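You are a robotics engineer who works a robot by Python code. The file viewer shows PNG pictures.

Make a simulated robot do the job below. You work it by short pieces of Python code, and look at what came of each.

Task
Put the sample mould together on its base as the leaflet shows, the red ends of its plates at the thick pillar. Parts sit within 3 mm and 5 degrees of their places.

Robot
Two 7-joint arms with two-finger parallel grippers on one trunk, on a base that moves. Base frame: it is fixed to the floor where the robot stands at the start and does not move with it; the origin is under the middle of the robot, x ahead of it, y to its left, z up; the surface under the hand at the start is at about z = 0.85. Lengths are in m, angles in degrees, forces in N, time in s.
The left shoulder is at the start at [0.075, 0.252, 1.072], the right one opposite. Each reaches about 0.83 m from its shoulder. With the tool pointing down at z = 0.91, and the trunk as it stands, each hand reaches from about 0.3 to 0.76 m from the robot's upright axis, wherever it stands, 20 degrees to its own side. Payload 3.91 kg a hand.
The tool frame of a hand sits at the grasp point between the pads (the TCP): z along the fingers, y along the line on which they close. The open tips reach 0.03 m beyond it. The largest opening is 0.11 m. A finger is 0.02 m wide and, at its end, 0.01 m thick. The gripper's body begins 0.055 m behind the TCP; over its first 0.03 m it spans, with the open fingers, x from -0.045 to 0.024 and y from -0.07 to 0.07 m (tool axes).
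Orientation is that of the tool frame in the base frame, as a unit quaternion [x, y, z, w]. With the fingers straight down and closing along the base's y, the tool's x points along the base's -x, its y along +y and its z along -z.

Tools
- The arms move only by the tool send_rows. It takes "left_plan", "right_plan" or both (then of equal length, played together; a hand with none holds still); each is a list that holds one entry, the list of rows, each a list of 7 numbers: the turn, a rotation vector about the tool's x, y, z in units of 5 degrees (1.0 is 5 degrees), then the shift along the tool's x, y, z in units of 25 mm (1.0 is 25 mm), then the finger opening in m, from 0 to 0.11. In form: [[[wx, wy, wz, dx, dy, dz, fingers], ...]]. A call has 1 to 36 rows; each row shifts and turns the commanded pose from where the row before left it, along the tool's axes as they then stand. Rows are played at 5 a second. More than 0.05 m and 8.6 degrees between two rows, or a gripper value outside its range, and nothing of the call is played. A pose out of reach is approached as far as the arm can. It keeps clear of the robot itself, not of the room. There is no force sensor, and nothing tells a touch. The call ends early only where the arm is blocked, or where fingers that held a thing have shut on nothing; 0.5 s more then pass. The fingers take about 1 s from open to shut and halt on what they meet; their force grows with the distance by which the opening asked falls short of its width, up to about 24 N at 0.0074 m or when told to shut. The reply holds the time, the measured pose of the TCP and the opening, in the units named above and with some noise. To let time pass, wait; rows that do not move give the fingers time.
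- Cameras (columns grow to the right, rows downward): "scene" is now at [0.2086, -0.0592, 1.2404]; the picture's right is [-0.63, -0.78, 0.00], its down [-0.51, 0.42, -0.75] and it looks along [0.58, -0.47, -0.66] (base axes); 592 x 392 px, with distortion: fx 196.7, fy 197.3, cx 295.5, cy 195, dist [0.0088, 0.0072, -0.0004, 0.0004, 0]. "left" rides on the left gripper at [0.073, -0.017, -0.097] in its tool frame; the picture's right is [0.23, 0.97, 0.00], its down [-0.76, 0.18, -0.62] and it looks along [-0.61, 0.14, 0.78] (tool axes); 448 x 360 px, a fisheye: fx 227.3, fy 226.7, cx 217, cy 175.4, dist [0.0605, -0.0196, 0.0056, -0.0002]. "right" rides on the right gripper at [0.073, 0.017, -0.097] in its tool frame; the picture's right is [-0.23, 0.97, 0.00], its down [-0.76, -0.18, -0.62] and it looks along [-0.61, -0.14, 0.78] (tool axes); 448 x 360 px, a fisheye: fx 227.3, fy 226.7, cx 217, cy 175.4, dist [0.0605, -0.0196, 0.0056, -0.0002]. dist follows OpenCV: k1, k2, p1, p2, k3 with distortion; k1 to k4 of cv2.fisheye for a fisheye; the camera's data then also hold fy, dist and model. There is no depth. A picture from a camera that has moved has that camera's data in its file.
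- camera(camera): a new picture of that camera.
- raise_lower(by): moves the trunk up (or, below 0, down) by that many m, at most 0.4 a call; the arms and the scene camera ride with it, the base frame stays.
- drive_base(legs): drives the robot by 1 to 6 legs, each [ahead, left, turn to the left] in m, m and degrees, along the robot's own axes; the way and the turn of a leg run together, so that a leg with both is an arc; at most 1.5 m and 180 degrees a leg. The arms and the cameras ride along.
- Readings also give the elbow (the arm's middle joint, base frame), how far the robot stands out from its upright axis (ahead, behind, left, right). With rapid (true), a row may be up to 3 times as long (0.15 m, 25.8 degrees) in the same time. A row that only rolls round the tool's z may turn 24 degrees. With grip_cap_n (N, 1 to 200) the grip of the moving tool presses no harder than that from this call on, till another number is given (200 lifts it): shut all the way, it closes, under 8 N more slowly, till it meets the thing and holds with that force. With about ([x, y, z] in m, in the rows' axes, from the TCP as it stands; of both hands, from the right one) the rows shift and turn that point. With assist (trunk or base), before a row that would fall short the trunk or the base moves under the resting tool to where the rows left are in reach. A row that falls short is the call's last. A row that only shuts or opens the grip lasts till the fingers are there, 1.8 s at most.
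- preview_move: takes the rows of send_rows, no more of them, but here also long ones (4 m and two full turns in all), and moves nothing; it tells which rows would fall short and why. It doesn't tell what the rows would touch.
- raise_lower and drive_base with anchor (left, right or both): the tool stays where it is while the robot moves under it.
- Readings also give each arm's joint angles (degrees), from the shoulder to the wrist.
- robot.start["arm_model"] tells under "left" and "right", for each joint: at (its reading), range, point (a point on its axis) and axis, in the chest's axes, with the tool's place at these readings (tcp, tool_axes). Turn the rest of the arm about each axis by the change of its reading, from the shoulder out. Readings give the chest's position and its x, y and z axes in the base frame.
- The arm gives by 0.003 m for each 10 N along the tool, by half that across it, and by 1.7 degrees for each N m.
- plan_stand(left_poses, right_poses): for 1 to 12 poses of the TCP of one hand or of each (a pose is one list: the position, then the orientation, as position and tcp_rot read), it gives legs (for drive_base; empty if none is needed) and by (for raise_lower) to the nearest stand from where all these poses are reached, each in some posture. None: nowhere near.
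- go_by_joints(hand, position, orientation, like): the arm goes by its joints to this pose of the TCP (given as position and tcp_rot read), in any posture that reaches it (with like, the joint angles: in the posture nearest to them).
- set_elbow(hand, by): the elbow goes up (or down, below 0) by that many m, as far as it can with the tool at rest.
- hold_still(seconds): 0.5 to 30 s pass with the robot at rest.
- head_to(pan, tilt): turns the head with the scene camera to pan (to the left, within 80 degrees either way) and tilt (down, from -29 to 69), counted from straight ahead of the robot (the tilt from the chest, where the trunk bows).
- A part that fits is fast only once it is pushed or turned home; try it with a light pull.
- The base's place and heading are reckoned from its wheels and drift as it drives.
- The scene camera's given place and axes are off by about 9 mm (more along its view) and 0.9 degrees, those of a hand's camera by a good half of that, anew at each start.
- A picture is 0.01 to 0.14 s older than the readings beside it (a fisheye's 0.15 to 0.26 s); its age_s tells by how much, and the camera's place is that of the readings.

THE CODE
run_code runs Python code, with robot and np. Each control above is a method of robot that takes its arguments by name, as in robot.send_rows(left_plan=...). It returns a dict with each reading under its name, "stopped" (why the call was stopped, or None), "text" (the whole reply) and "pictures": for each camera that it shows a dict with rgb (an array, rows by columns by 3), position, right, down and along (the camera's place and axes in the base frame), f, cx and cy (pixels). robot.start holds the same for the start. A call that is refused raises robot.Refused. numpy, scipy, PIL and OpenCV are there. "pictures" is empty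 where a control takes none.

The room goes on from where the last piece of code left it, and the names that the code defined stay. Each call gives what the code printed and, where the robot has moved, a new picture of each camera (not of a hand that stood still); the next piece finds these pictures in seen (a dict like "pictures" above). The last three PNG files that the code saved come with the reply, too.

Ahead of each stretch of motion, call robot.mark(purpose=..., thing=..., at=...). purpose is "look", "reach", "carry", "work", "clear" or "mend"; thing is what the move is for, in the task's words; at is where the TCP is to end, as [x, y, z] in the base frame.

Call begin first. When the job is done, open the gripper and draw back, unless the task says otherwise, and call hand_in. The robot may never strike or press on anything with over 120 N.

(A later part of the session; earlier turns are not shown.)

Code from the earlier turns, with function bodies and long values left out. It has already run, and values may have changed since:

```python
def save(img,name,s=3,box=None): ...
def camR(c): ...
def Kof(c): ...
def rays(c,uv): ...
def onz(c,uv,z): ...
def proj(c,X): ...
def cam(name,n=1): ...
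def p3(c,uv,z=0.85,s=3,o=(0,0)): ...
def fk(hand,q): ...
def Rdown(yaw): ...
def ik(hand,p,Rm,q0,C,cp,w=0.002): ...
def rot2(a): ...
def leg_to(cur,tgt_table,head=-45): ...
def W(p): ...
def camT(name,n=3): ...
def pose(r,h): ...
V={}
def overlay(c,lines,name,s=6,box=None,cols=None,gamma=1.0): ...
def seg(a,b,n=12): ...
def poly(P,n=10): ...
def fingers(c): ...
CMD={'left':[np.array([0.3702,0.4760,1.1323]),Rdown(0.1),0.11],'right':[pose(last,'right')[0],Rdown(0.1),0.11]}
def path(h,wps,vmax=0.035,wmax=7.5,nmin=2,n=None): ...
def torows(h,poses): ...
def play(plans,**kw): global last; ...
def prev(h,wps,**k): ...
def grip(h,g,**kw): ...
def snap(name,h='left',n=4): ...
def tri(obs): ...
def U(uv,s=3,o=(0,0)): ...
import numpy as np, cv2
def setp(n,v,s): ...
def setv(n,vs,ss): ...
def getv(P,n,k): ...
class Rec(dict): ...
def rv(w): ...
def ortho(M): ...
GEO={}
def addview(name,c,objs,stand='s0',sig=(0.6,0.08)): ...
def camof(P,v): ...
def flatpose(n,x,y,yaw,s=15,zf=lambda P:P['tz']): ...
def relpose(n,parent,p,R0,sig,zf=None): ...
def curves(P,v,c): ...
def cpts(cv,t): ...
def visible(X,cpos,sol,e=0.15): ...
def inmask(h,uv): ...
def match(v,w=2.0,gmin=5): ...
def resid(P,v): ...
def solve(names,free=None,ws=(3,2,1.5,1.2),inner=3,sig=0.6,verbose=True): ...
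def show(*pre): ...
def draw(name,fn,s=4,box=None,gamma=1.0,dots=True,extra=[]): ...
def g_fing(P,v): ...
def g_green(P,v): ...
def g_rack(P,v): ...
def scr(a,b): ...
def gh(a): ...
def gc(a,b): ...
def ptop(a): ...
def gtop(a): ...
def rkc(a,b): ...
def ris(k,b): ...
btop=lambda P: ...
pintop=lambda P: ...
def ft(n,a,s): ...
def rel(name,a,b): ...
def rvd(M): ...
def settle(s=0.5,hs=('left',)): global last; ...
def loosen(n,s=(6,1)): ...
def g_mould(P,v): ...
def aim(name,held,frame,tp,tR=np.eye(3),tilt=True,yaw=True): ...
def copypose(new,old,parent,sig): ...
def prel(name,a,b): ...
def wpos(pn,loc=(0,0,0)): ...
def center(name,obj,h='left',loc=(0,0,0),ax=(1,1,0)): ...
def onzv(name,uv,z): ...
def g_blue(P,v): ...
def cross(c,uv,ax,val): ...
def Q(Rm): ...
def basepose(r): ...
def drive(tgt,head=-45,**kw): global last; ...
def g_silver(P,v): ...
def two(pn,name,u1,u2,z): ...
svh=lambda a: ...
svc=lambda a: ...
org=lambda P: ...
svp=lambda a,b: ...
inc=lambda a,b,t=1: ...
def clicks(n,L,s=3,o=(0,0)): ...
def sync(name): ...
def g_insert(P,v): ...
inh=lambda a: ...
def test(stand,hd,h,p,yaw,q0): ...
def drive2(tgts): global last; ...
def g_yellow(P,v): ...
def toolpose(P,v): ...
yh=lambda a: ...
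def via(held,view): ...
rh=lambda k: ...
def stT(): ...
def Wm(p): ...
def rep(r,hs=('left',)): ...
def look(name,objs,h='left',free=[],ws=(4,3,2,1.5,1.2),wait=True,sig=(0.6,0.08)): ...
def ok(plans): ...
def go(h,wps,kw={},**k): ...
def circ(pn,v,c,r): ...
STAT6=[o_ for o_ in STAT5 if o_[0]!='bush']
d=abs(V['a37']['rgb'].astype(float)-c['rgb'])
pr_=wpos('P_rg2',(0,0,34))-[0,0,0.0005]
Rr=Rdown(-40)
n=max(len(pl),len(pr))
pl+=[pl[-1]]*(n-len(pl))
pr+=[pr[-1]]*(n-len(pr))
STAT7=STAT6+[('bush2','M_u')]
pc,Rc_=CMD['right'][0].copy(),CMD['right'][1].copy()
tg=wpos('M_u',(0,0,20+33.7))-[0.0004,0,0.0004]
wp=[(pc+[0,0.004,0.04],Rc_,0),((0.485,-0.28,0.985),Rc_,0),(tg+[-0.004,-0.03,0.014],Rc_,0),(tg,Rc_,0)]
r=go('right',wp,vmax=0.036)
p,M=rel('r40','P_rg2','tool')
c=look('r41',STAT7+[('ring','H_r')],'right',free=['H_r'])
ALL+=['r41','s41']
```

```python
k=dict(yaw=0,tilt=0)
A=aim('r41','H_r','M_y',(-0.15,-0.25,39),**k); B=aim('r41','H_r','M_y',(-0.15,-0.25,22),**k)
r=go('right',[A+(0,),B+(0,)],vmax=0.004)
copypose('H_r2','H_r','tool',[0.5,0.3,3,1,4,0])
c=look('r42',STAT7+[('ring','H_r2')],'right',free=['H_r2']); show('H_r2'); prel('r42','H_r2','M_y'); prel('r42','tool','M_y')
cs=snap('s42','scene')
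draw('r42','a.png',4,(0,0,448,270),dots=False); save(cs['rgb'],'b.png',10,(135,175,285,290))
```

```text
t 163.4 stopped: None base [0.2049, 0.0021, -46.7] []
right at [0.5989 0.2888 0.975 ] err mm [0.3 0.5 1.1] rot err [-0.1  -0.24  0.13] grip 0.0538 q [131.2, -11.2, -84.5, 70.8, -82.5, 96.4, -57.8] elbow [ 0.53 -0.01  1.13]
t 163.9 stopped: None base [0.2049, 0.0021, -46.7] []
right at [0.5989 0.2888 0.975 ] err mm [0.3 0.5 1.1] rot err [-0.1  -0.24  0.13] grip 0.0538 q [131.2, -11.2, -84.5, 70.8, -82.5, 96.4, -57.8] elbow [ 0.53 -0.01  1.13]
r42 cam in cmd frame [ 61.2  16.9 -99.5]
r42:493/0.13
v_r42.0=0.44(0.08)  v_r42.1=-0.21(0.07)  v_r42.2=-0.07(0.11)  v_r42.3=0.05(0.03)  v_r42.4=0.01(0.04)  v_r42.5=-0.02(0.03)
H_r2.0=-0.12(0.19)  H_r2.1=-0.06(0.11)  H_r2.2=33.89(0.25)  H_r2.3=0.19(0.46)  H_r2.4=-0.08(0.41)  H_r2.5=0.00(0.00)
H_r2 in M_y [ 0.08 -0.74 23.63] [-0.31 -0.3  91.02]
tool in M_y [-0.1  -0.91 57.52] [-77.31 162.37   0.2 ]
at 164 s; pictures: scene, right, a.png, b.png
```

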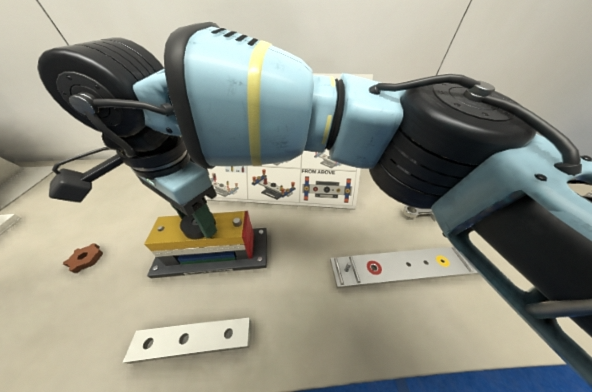

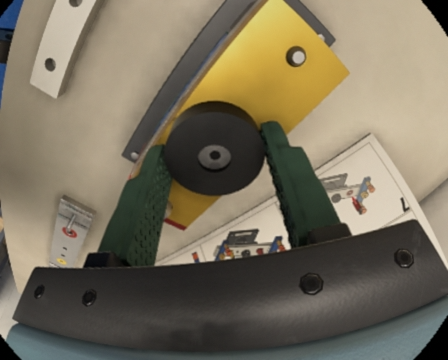

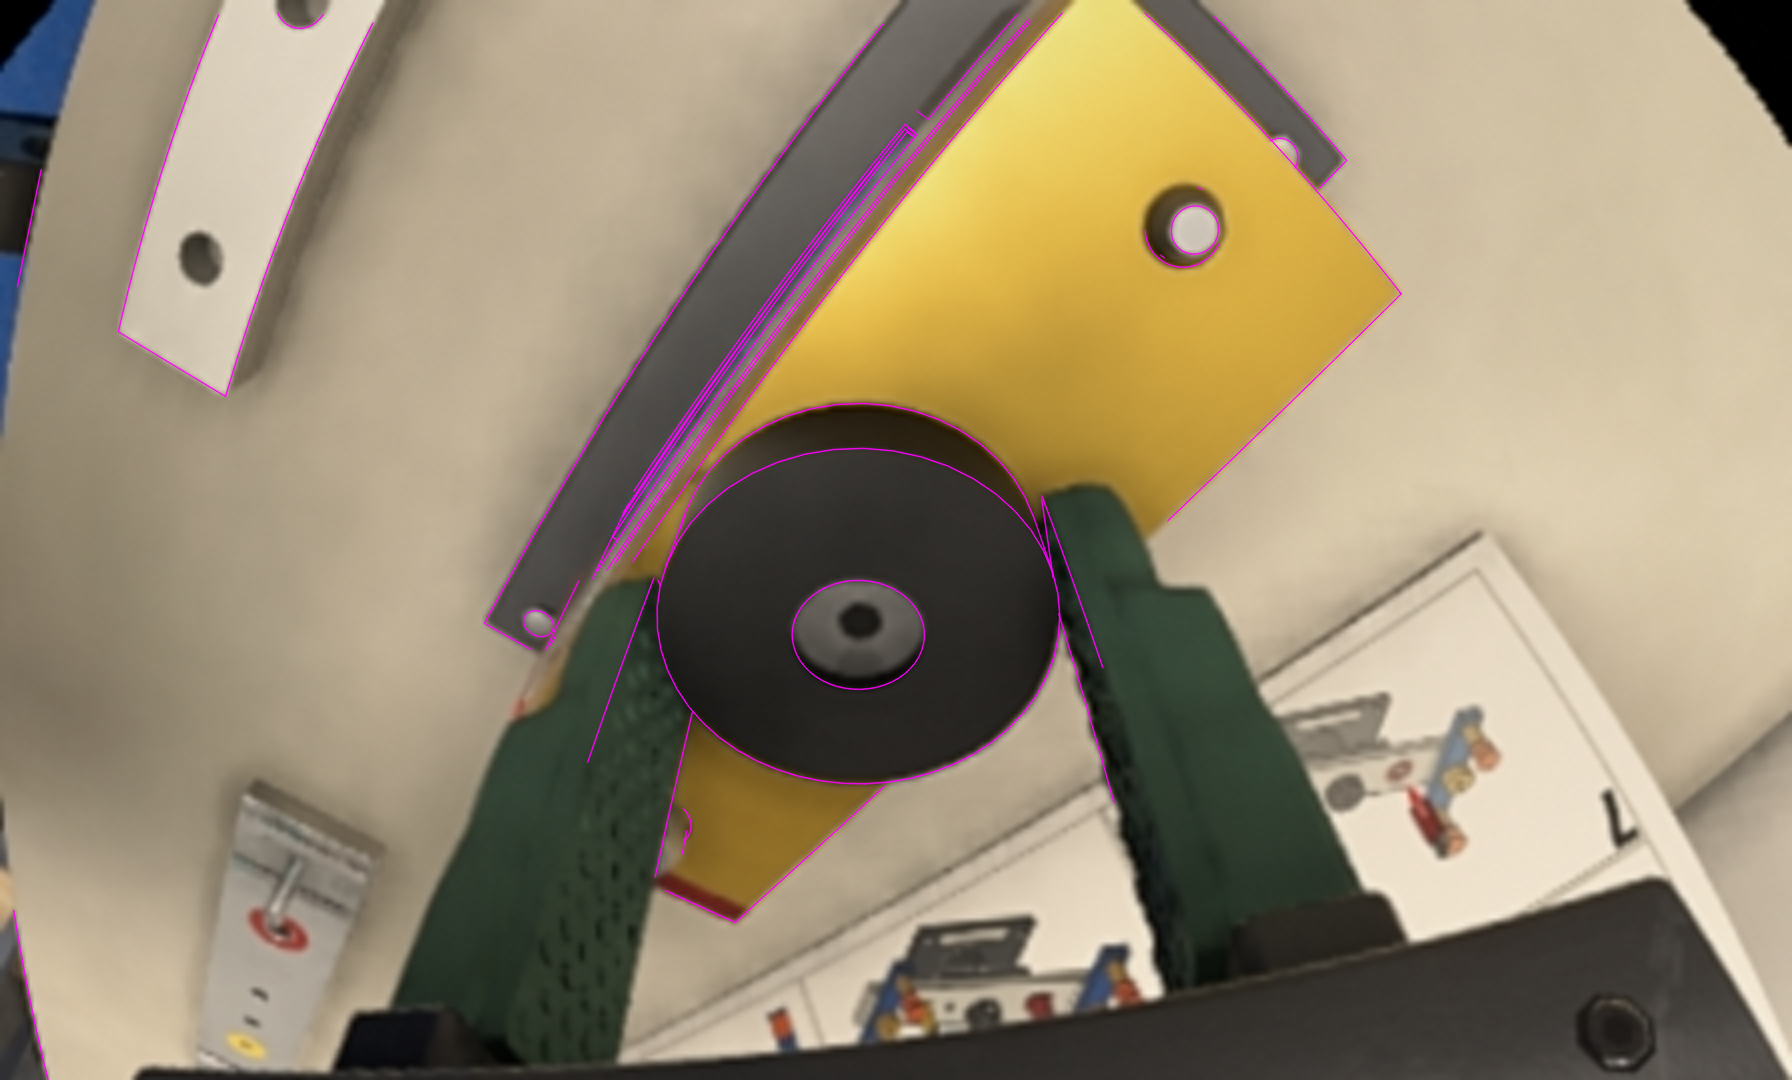

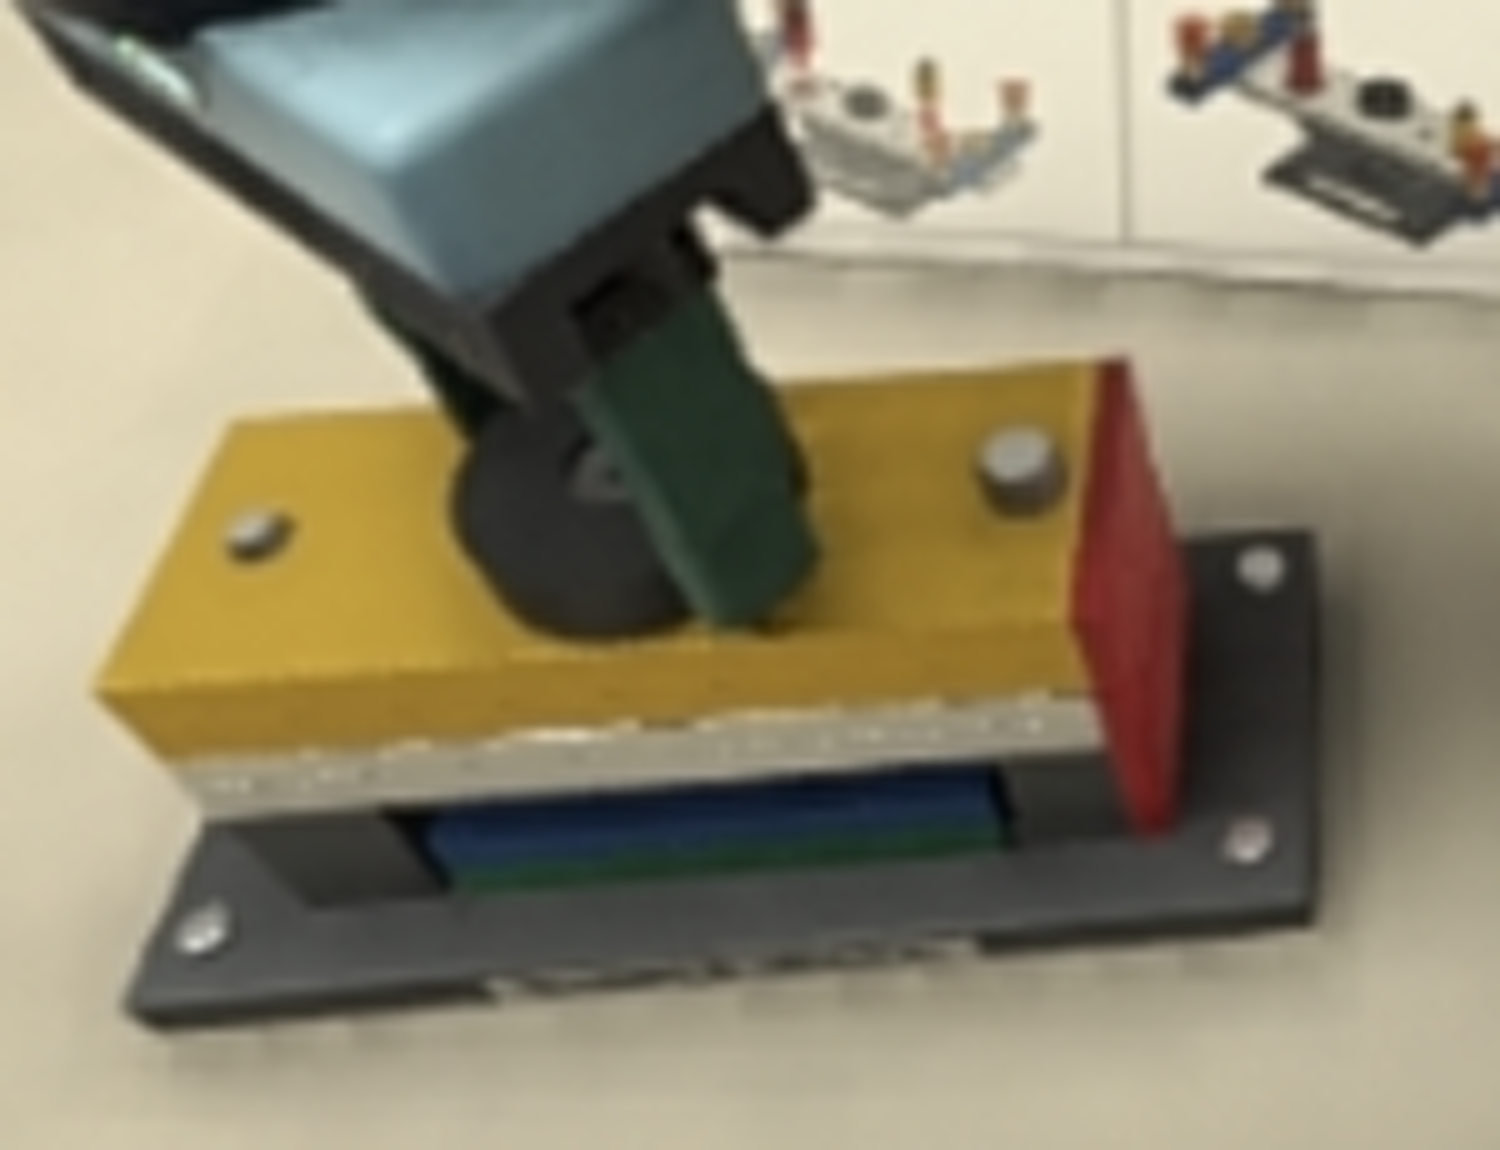

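```python
pc,Rc_=CMD['right'][0].copy(),CMD['right'][1].copy()
robot.mark(purpose='work',thing='locating ring',at=Wm(pc))
r=go('right',[(pc-[0,0,0.004],Rc_,0)],vmax=0.002)
r=go('right',[(pc+[0,0,0.0003],Rc_,0)],vmax=0.004)
robot.mark(purpose='clear',thing='locating ring',at=Wm((0.52,-0.12,1.05)))
r=grip('right',0.072)
r=go('right',[(pc+[0,0,0.035],Rc_,0.072),((0.585,0.22,1.04),Rc_,0.08),((0.52,-0.12,1.05),Rc_,0.09)],vmax=0.035)
relpose('M_r','M_y',(0,-0.3,23.5),np.eye(3),[1.5,1.5,3,2,2,0])
settle(1.0,('left','right'))
cs=look('s43',STAT7+[('ring','M_r')],'scene',wait=False,sig=(1.5,0.3),free=['M_r'])
for n in ('M_g','M_p1','M_p2','M_b','M_s','M_i','M_y','M_u','M_r'): prel('s43',n,'P_m0')
save(cs['rgb'],'a.png',3); save(cs['rgb'],'b.png',10,(135,185,285,290)); draw('s43','c.png',10,(135,185,285,290),dots=False)
```

```text
t 164.8 stopped: None base [0.2049, 0.0021, -46.7] []
right at [0.5988 0.2887 0.975 ] err mm [0.2 0.4 5.1] rot err [-0.1  -0.24  0.13] grip 0.0538 q [131.2, -11.2, -84.5, 70.8, -82.5, 96.4, -57.8] elbow [ 0.53 -0.01  1.13]
t 165.5 stopped: None base [0.2049, 0.0021, -46.7] []
right at [0.5988 0.2887 0.975 ] err mm [0.2 0.4 0.8] rot err [-0.1  -0.24  0.13] grip 0.0538 q [131.2, -11.2, -84.5, 70.9, -82.5, 96.4, -57.7] elbow [ 0.53 -0.01  1.13]
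t 166.1 stopped: None base [0.2049, 0.0021, -46.7] []
right at [0.5998 0.2871 0.975 ] err mm [ 1.2 -1.2  0.8] rot err [-0.1  -0.24  0.13] grip 0.0719 q [131.1, -11.1, -84.6, 71.0, -82.6, 96.3, -57.7] elbow [ 0.53 -0.01  1.13]
t 169.5 stopped: None base [0.2049, 0.0021, -46.7] []
right at [ 0.5208 -0.1204  1.0489] err mm [ 0.8 -0.4 -1.1] rot err [ 0.01 -0.11  0.45] grip 0.0899 q [141.2, 60.9, -79.3, 124.7, -65.6, 106.7, -72.5] elbow [ 0.38 -0.38  1.14]
t 170.5 stopped: None base [0.2049, 0.0021, -46.7] []
left at [0.5198 0.6017 1.0505] err mm [-0.2  1.7  0.5] rot err [-0.08 -0.08 -0.22] grip 0.069 q [148.9, 84.2, -88.0, 114.0, 105.4, -115.0, 78.6] elbow [0.27 0.73 1.1 ]
right at [ 0.5198 -0.1188  1.0502] err mm [-0.2  1.2  0.2] rot err [-0.11 -0.01  0.29] grip 0.0899 q [141.2, 60.7, -79.4, 124.6, -65.6, 106.8, -72.3] elbow [ 0.38 -0.38  1.14]
s43:559/0.11
v_s43.0=0.48(0.64)  v_s43.1=0.48(0.60)  v_s43.2=0.33(0.50)  v_s43.3=-0.02(0.09)  v_s43.4=0.03(0.10)  v_s43.5=0.02(0.02)
M_g in P_m0 [-0.3  -0.21  1.37] [-0.03 -0.04 -0.27]
M_p1 in P_m0 [-18.1   -0.34   8.94] [-0.05  0.06 -0.27]
M_p2 in P_m0 [17.53 -0.58  8.97] [-0.13 -0.12 -0.27]
M_b in P_m0 [ 0.14 -0.14 13.07] [0.   0.   0.03]
M_s in P_m0 [ 0.01  0.05 36.27] [ 0.    0.   -0.17]
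M_i in P_m0 [ 0.07  0.19 47.8 ] [ 0.54  0.07 -0.28]
M_y in P_m0 [ 0.27  0.52 55.35] [ 0.   0.  -0.1]
M_u in P_m0 [-0.03  0.22 78.26] [ 0.   0.  -0.1]
M_r in P_m0 [ 0.04  0.21 78.24] [ 0.02  0.23 -0.1 ]
at 170 s; pictures: scene, right, a.png, b.png, c.png
```

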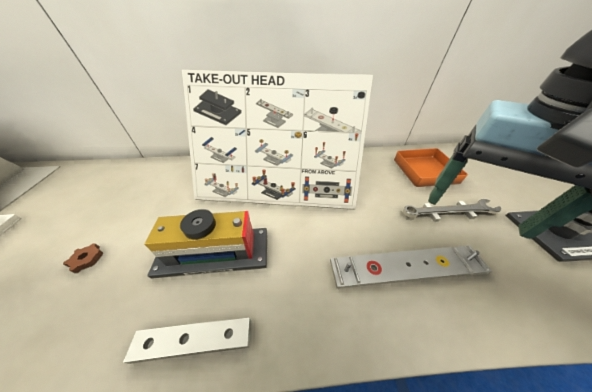

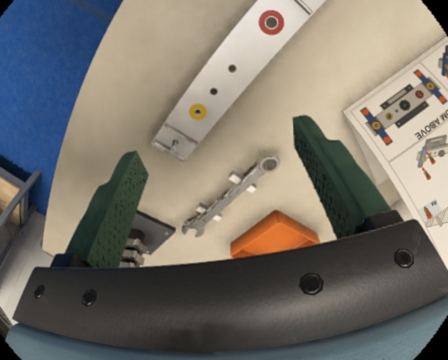

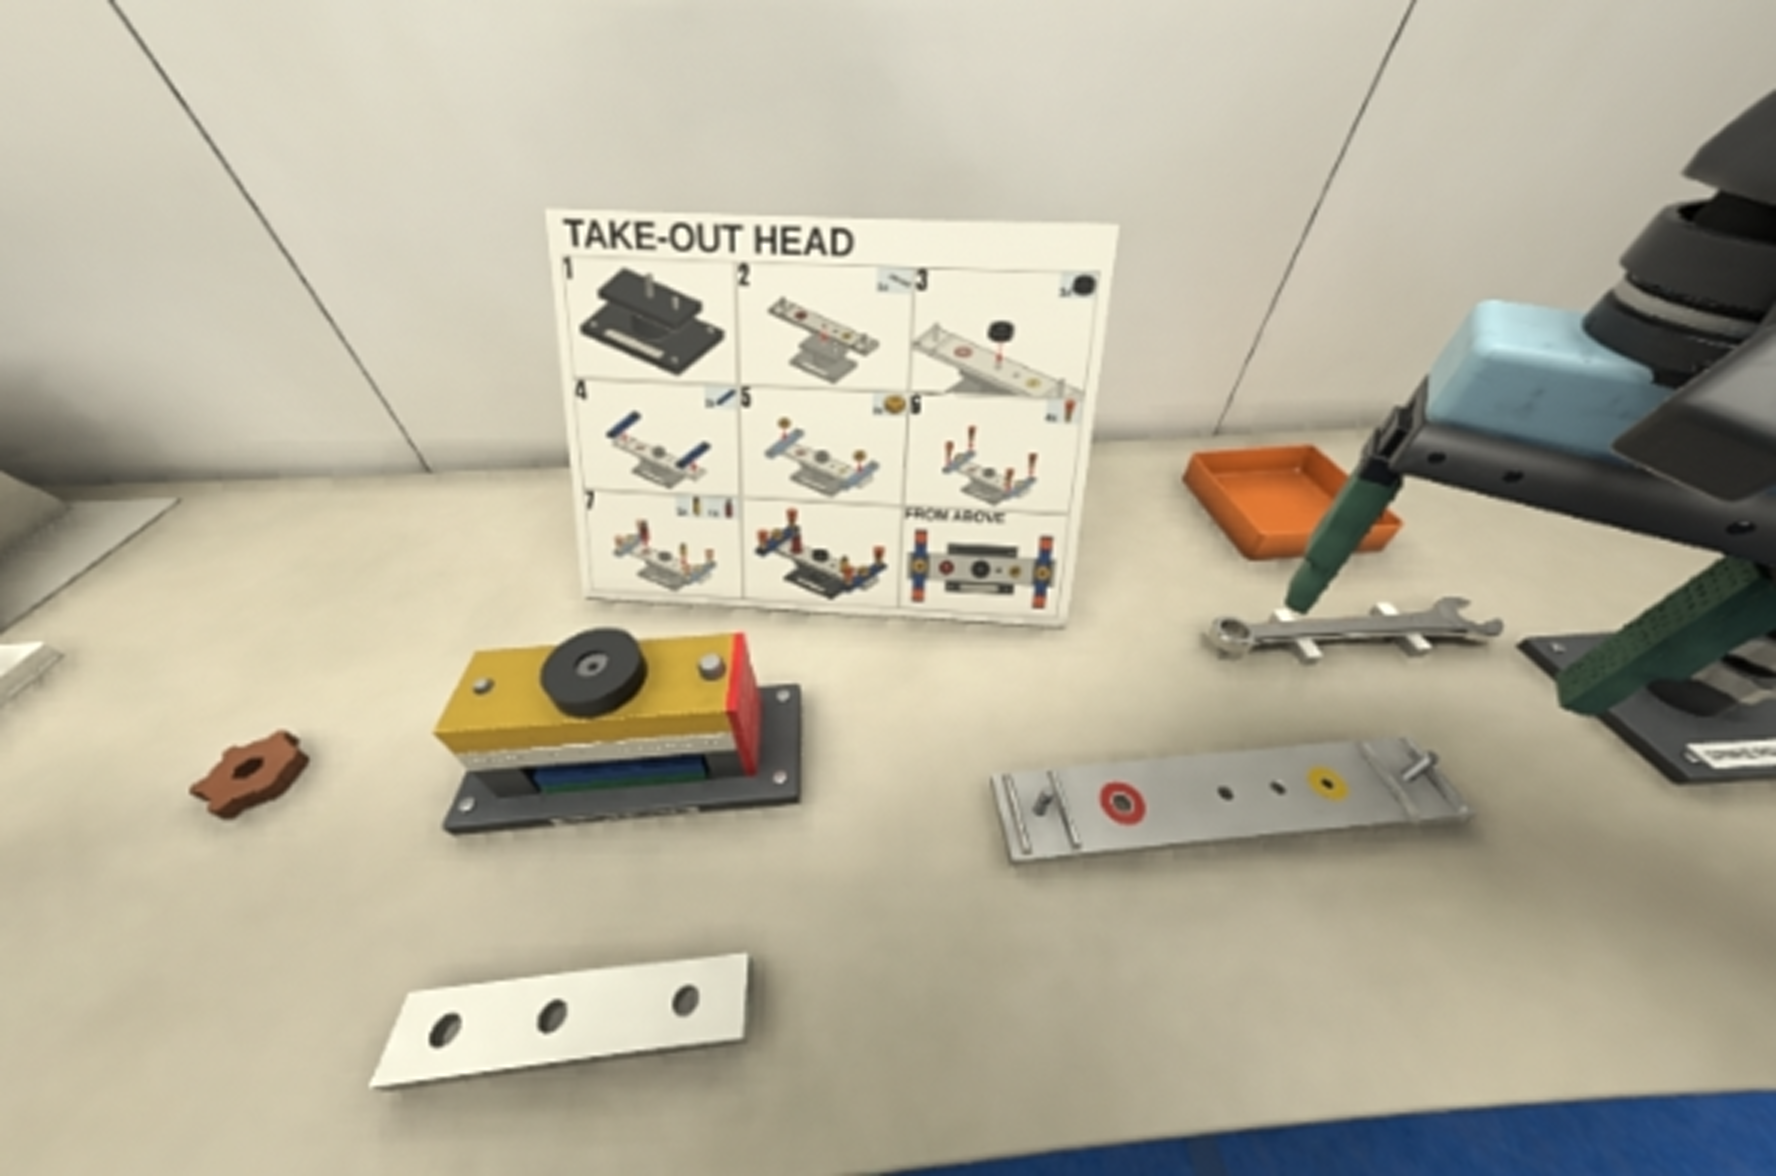

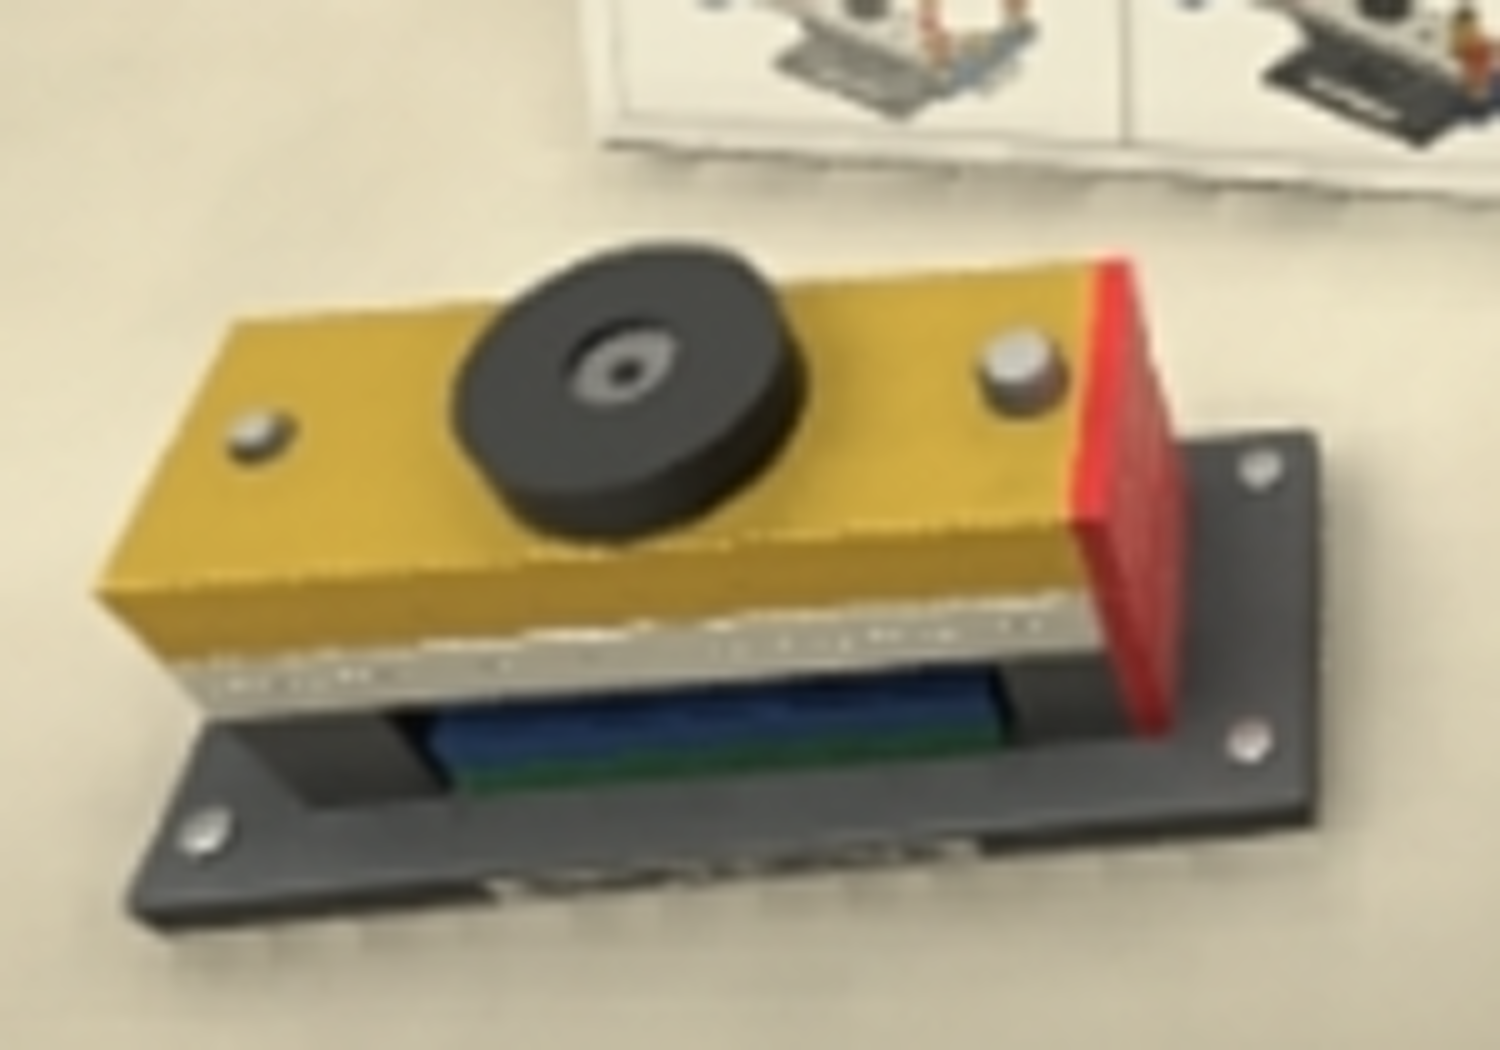

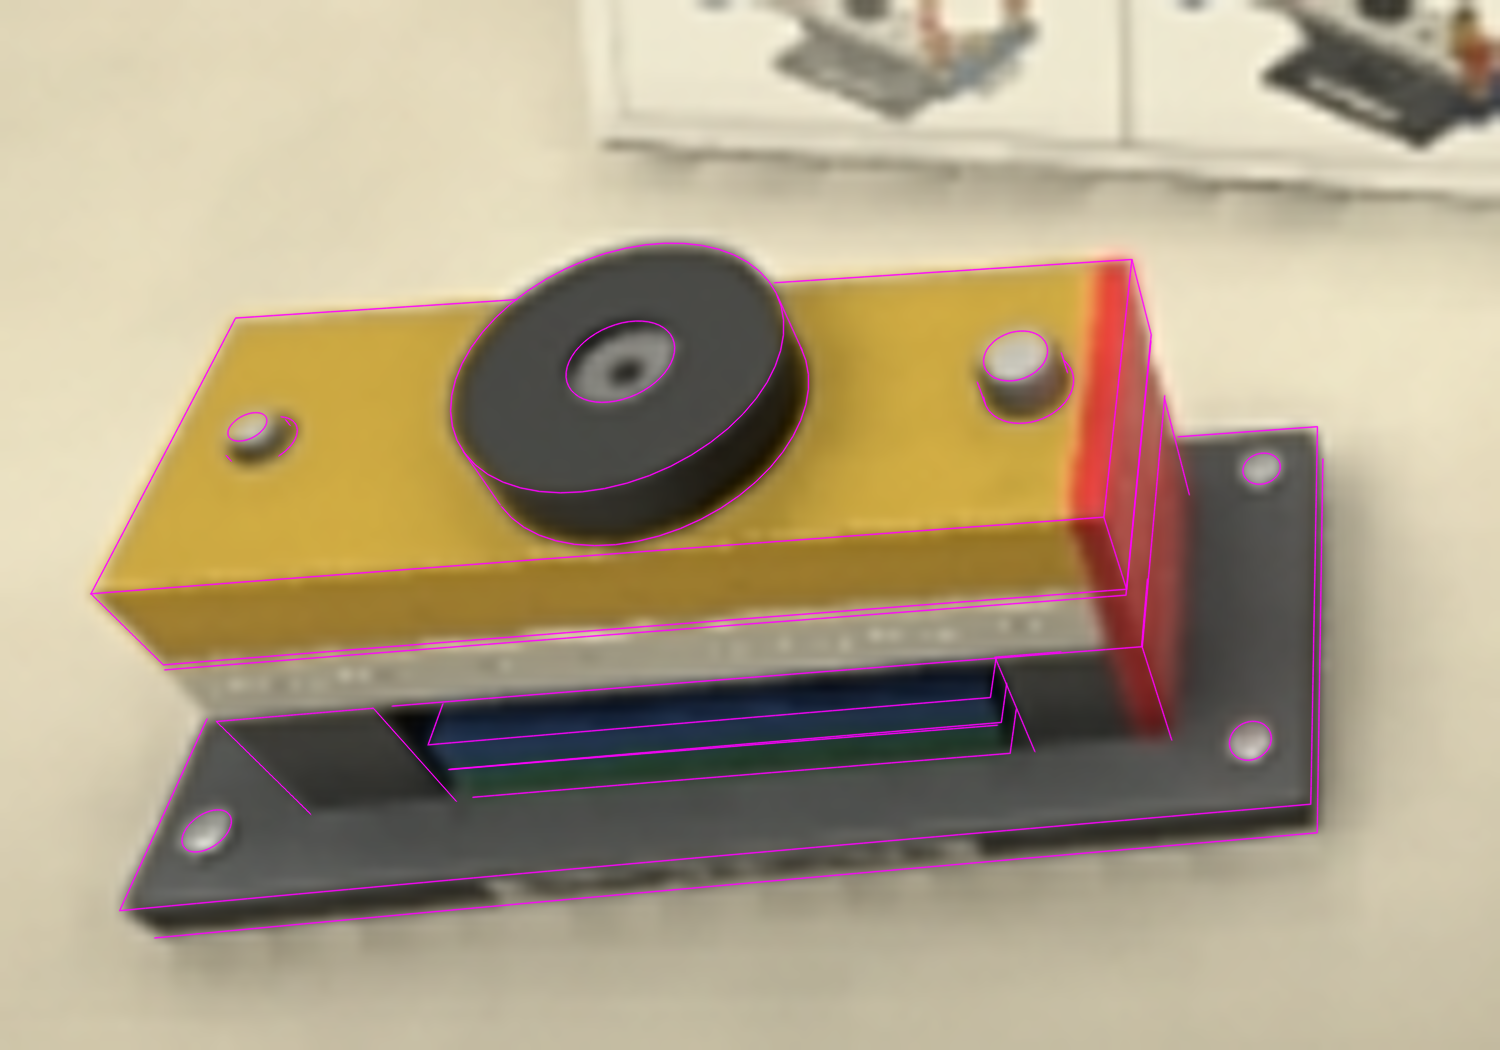

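```python
from PIL import Image
r = robot.camera(camera="scene")
print(r["text"][:1500])
im = Image.fromarray(np.asarray(r["pictures"]["scene"]["rgb"]).astype("uint8"))
im.resize((im.width*3, im.height*3), Image.LANCZOS).save("final_check.png")
```

```text
taken
at 170 s; pictures: final_check.png
```

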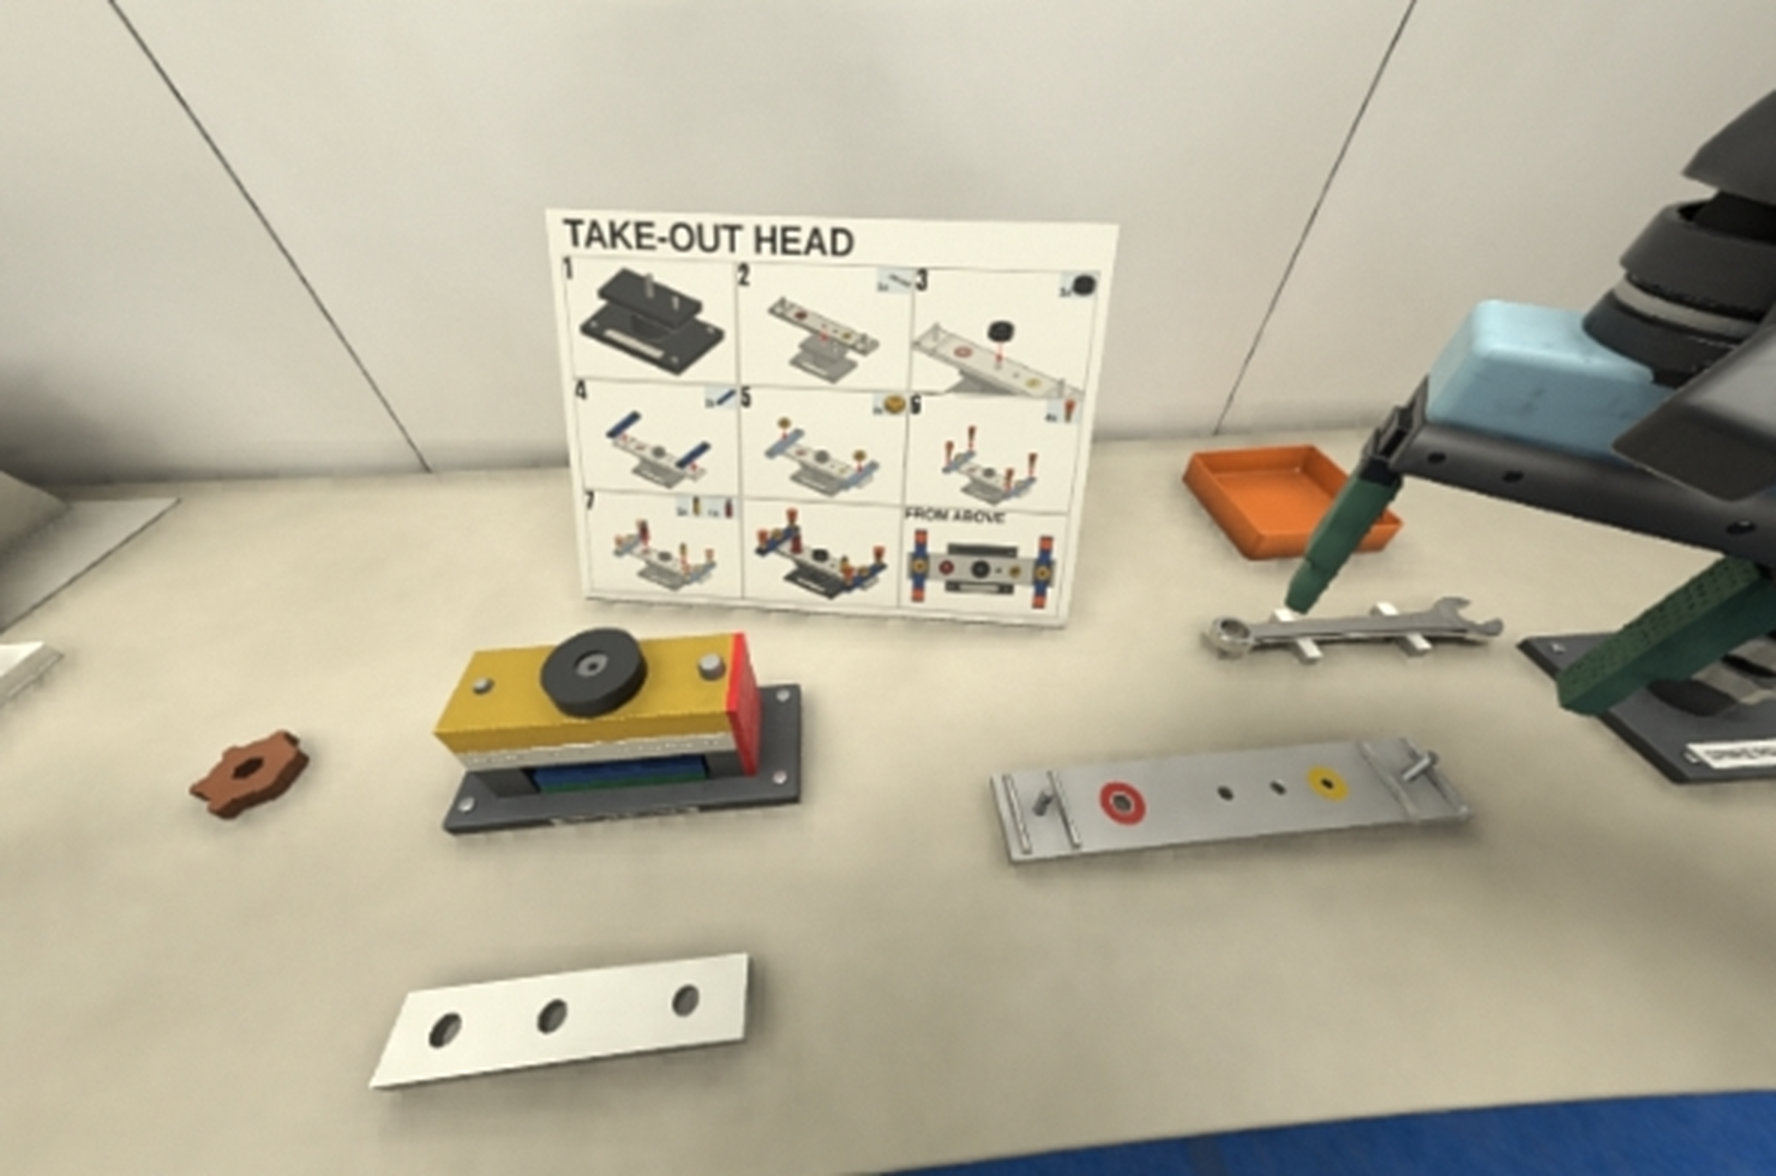

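Request:
hand_in()

```text
Handed in.
```

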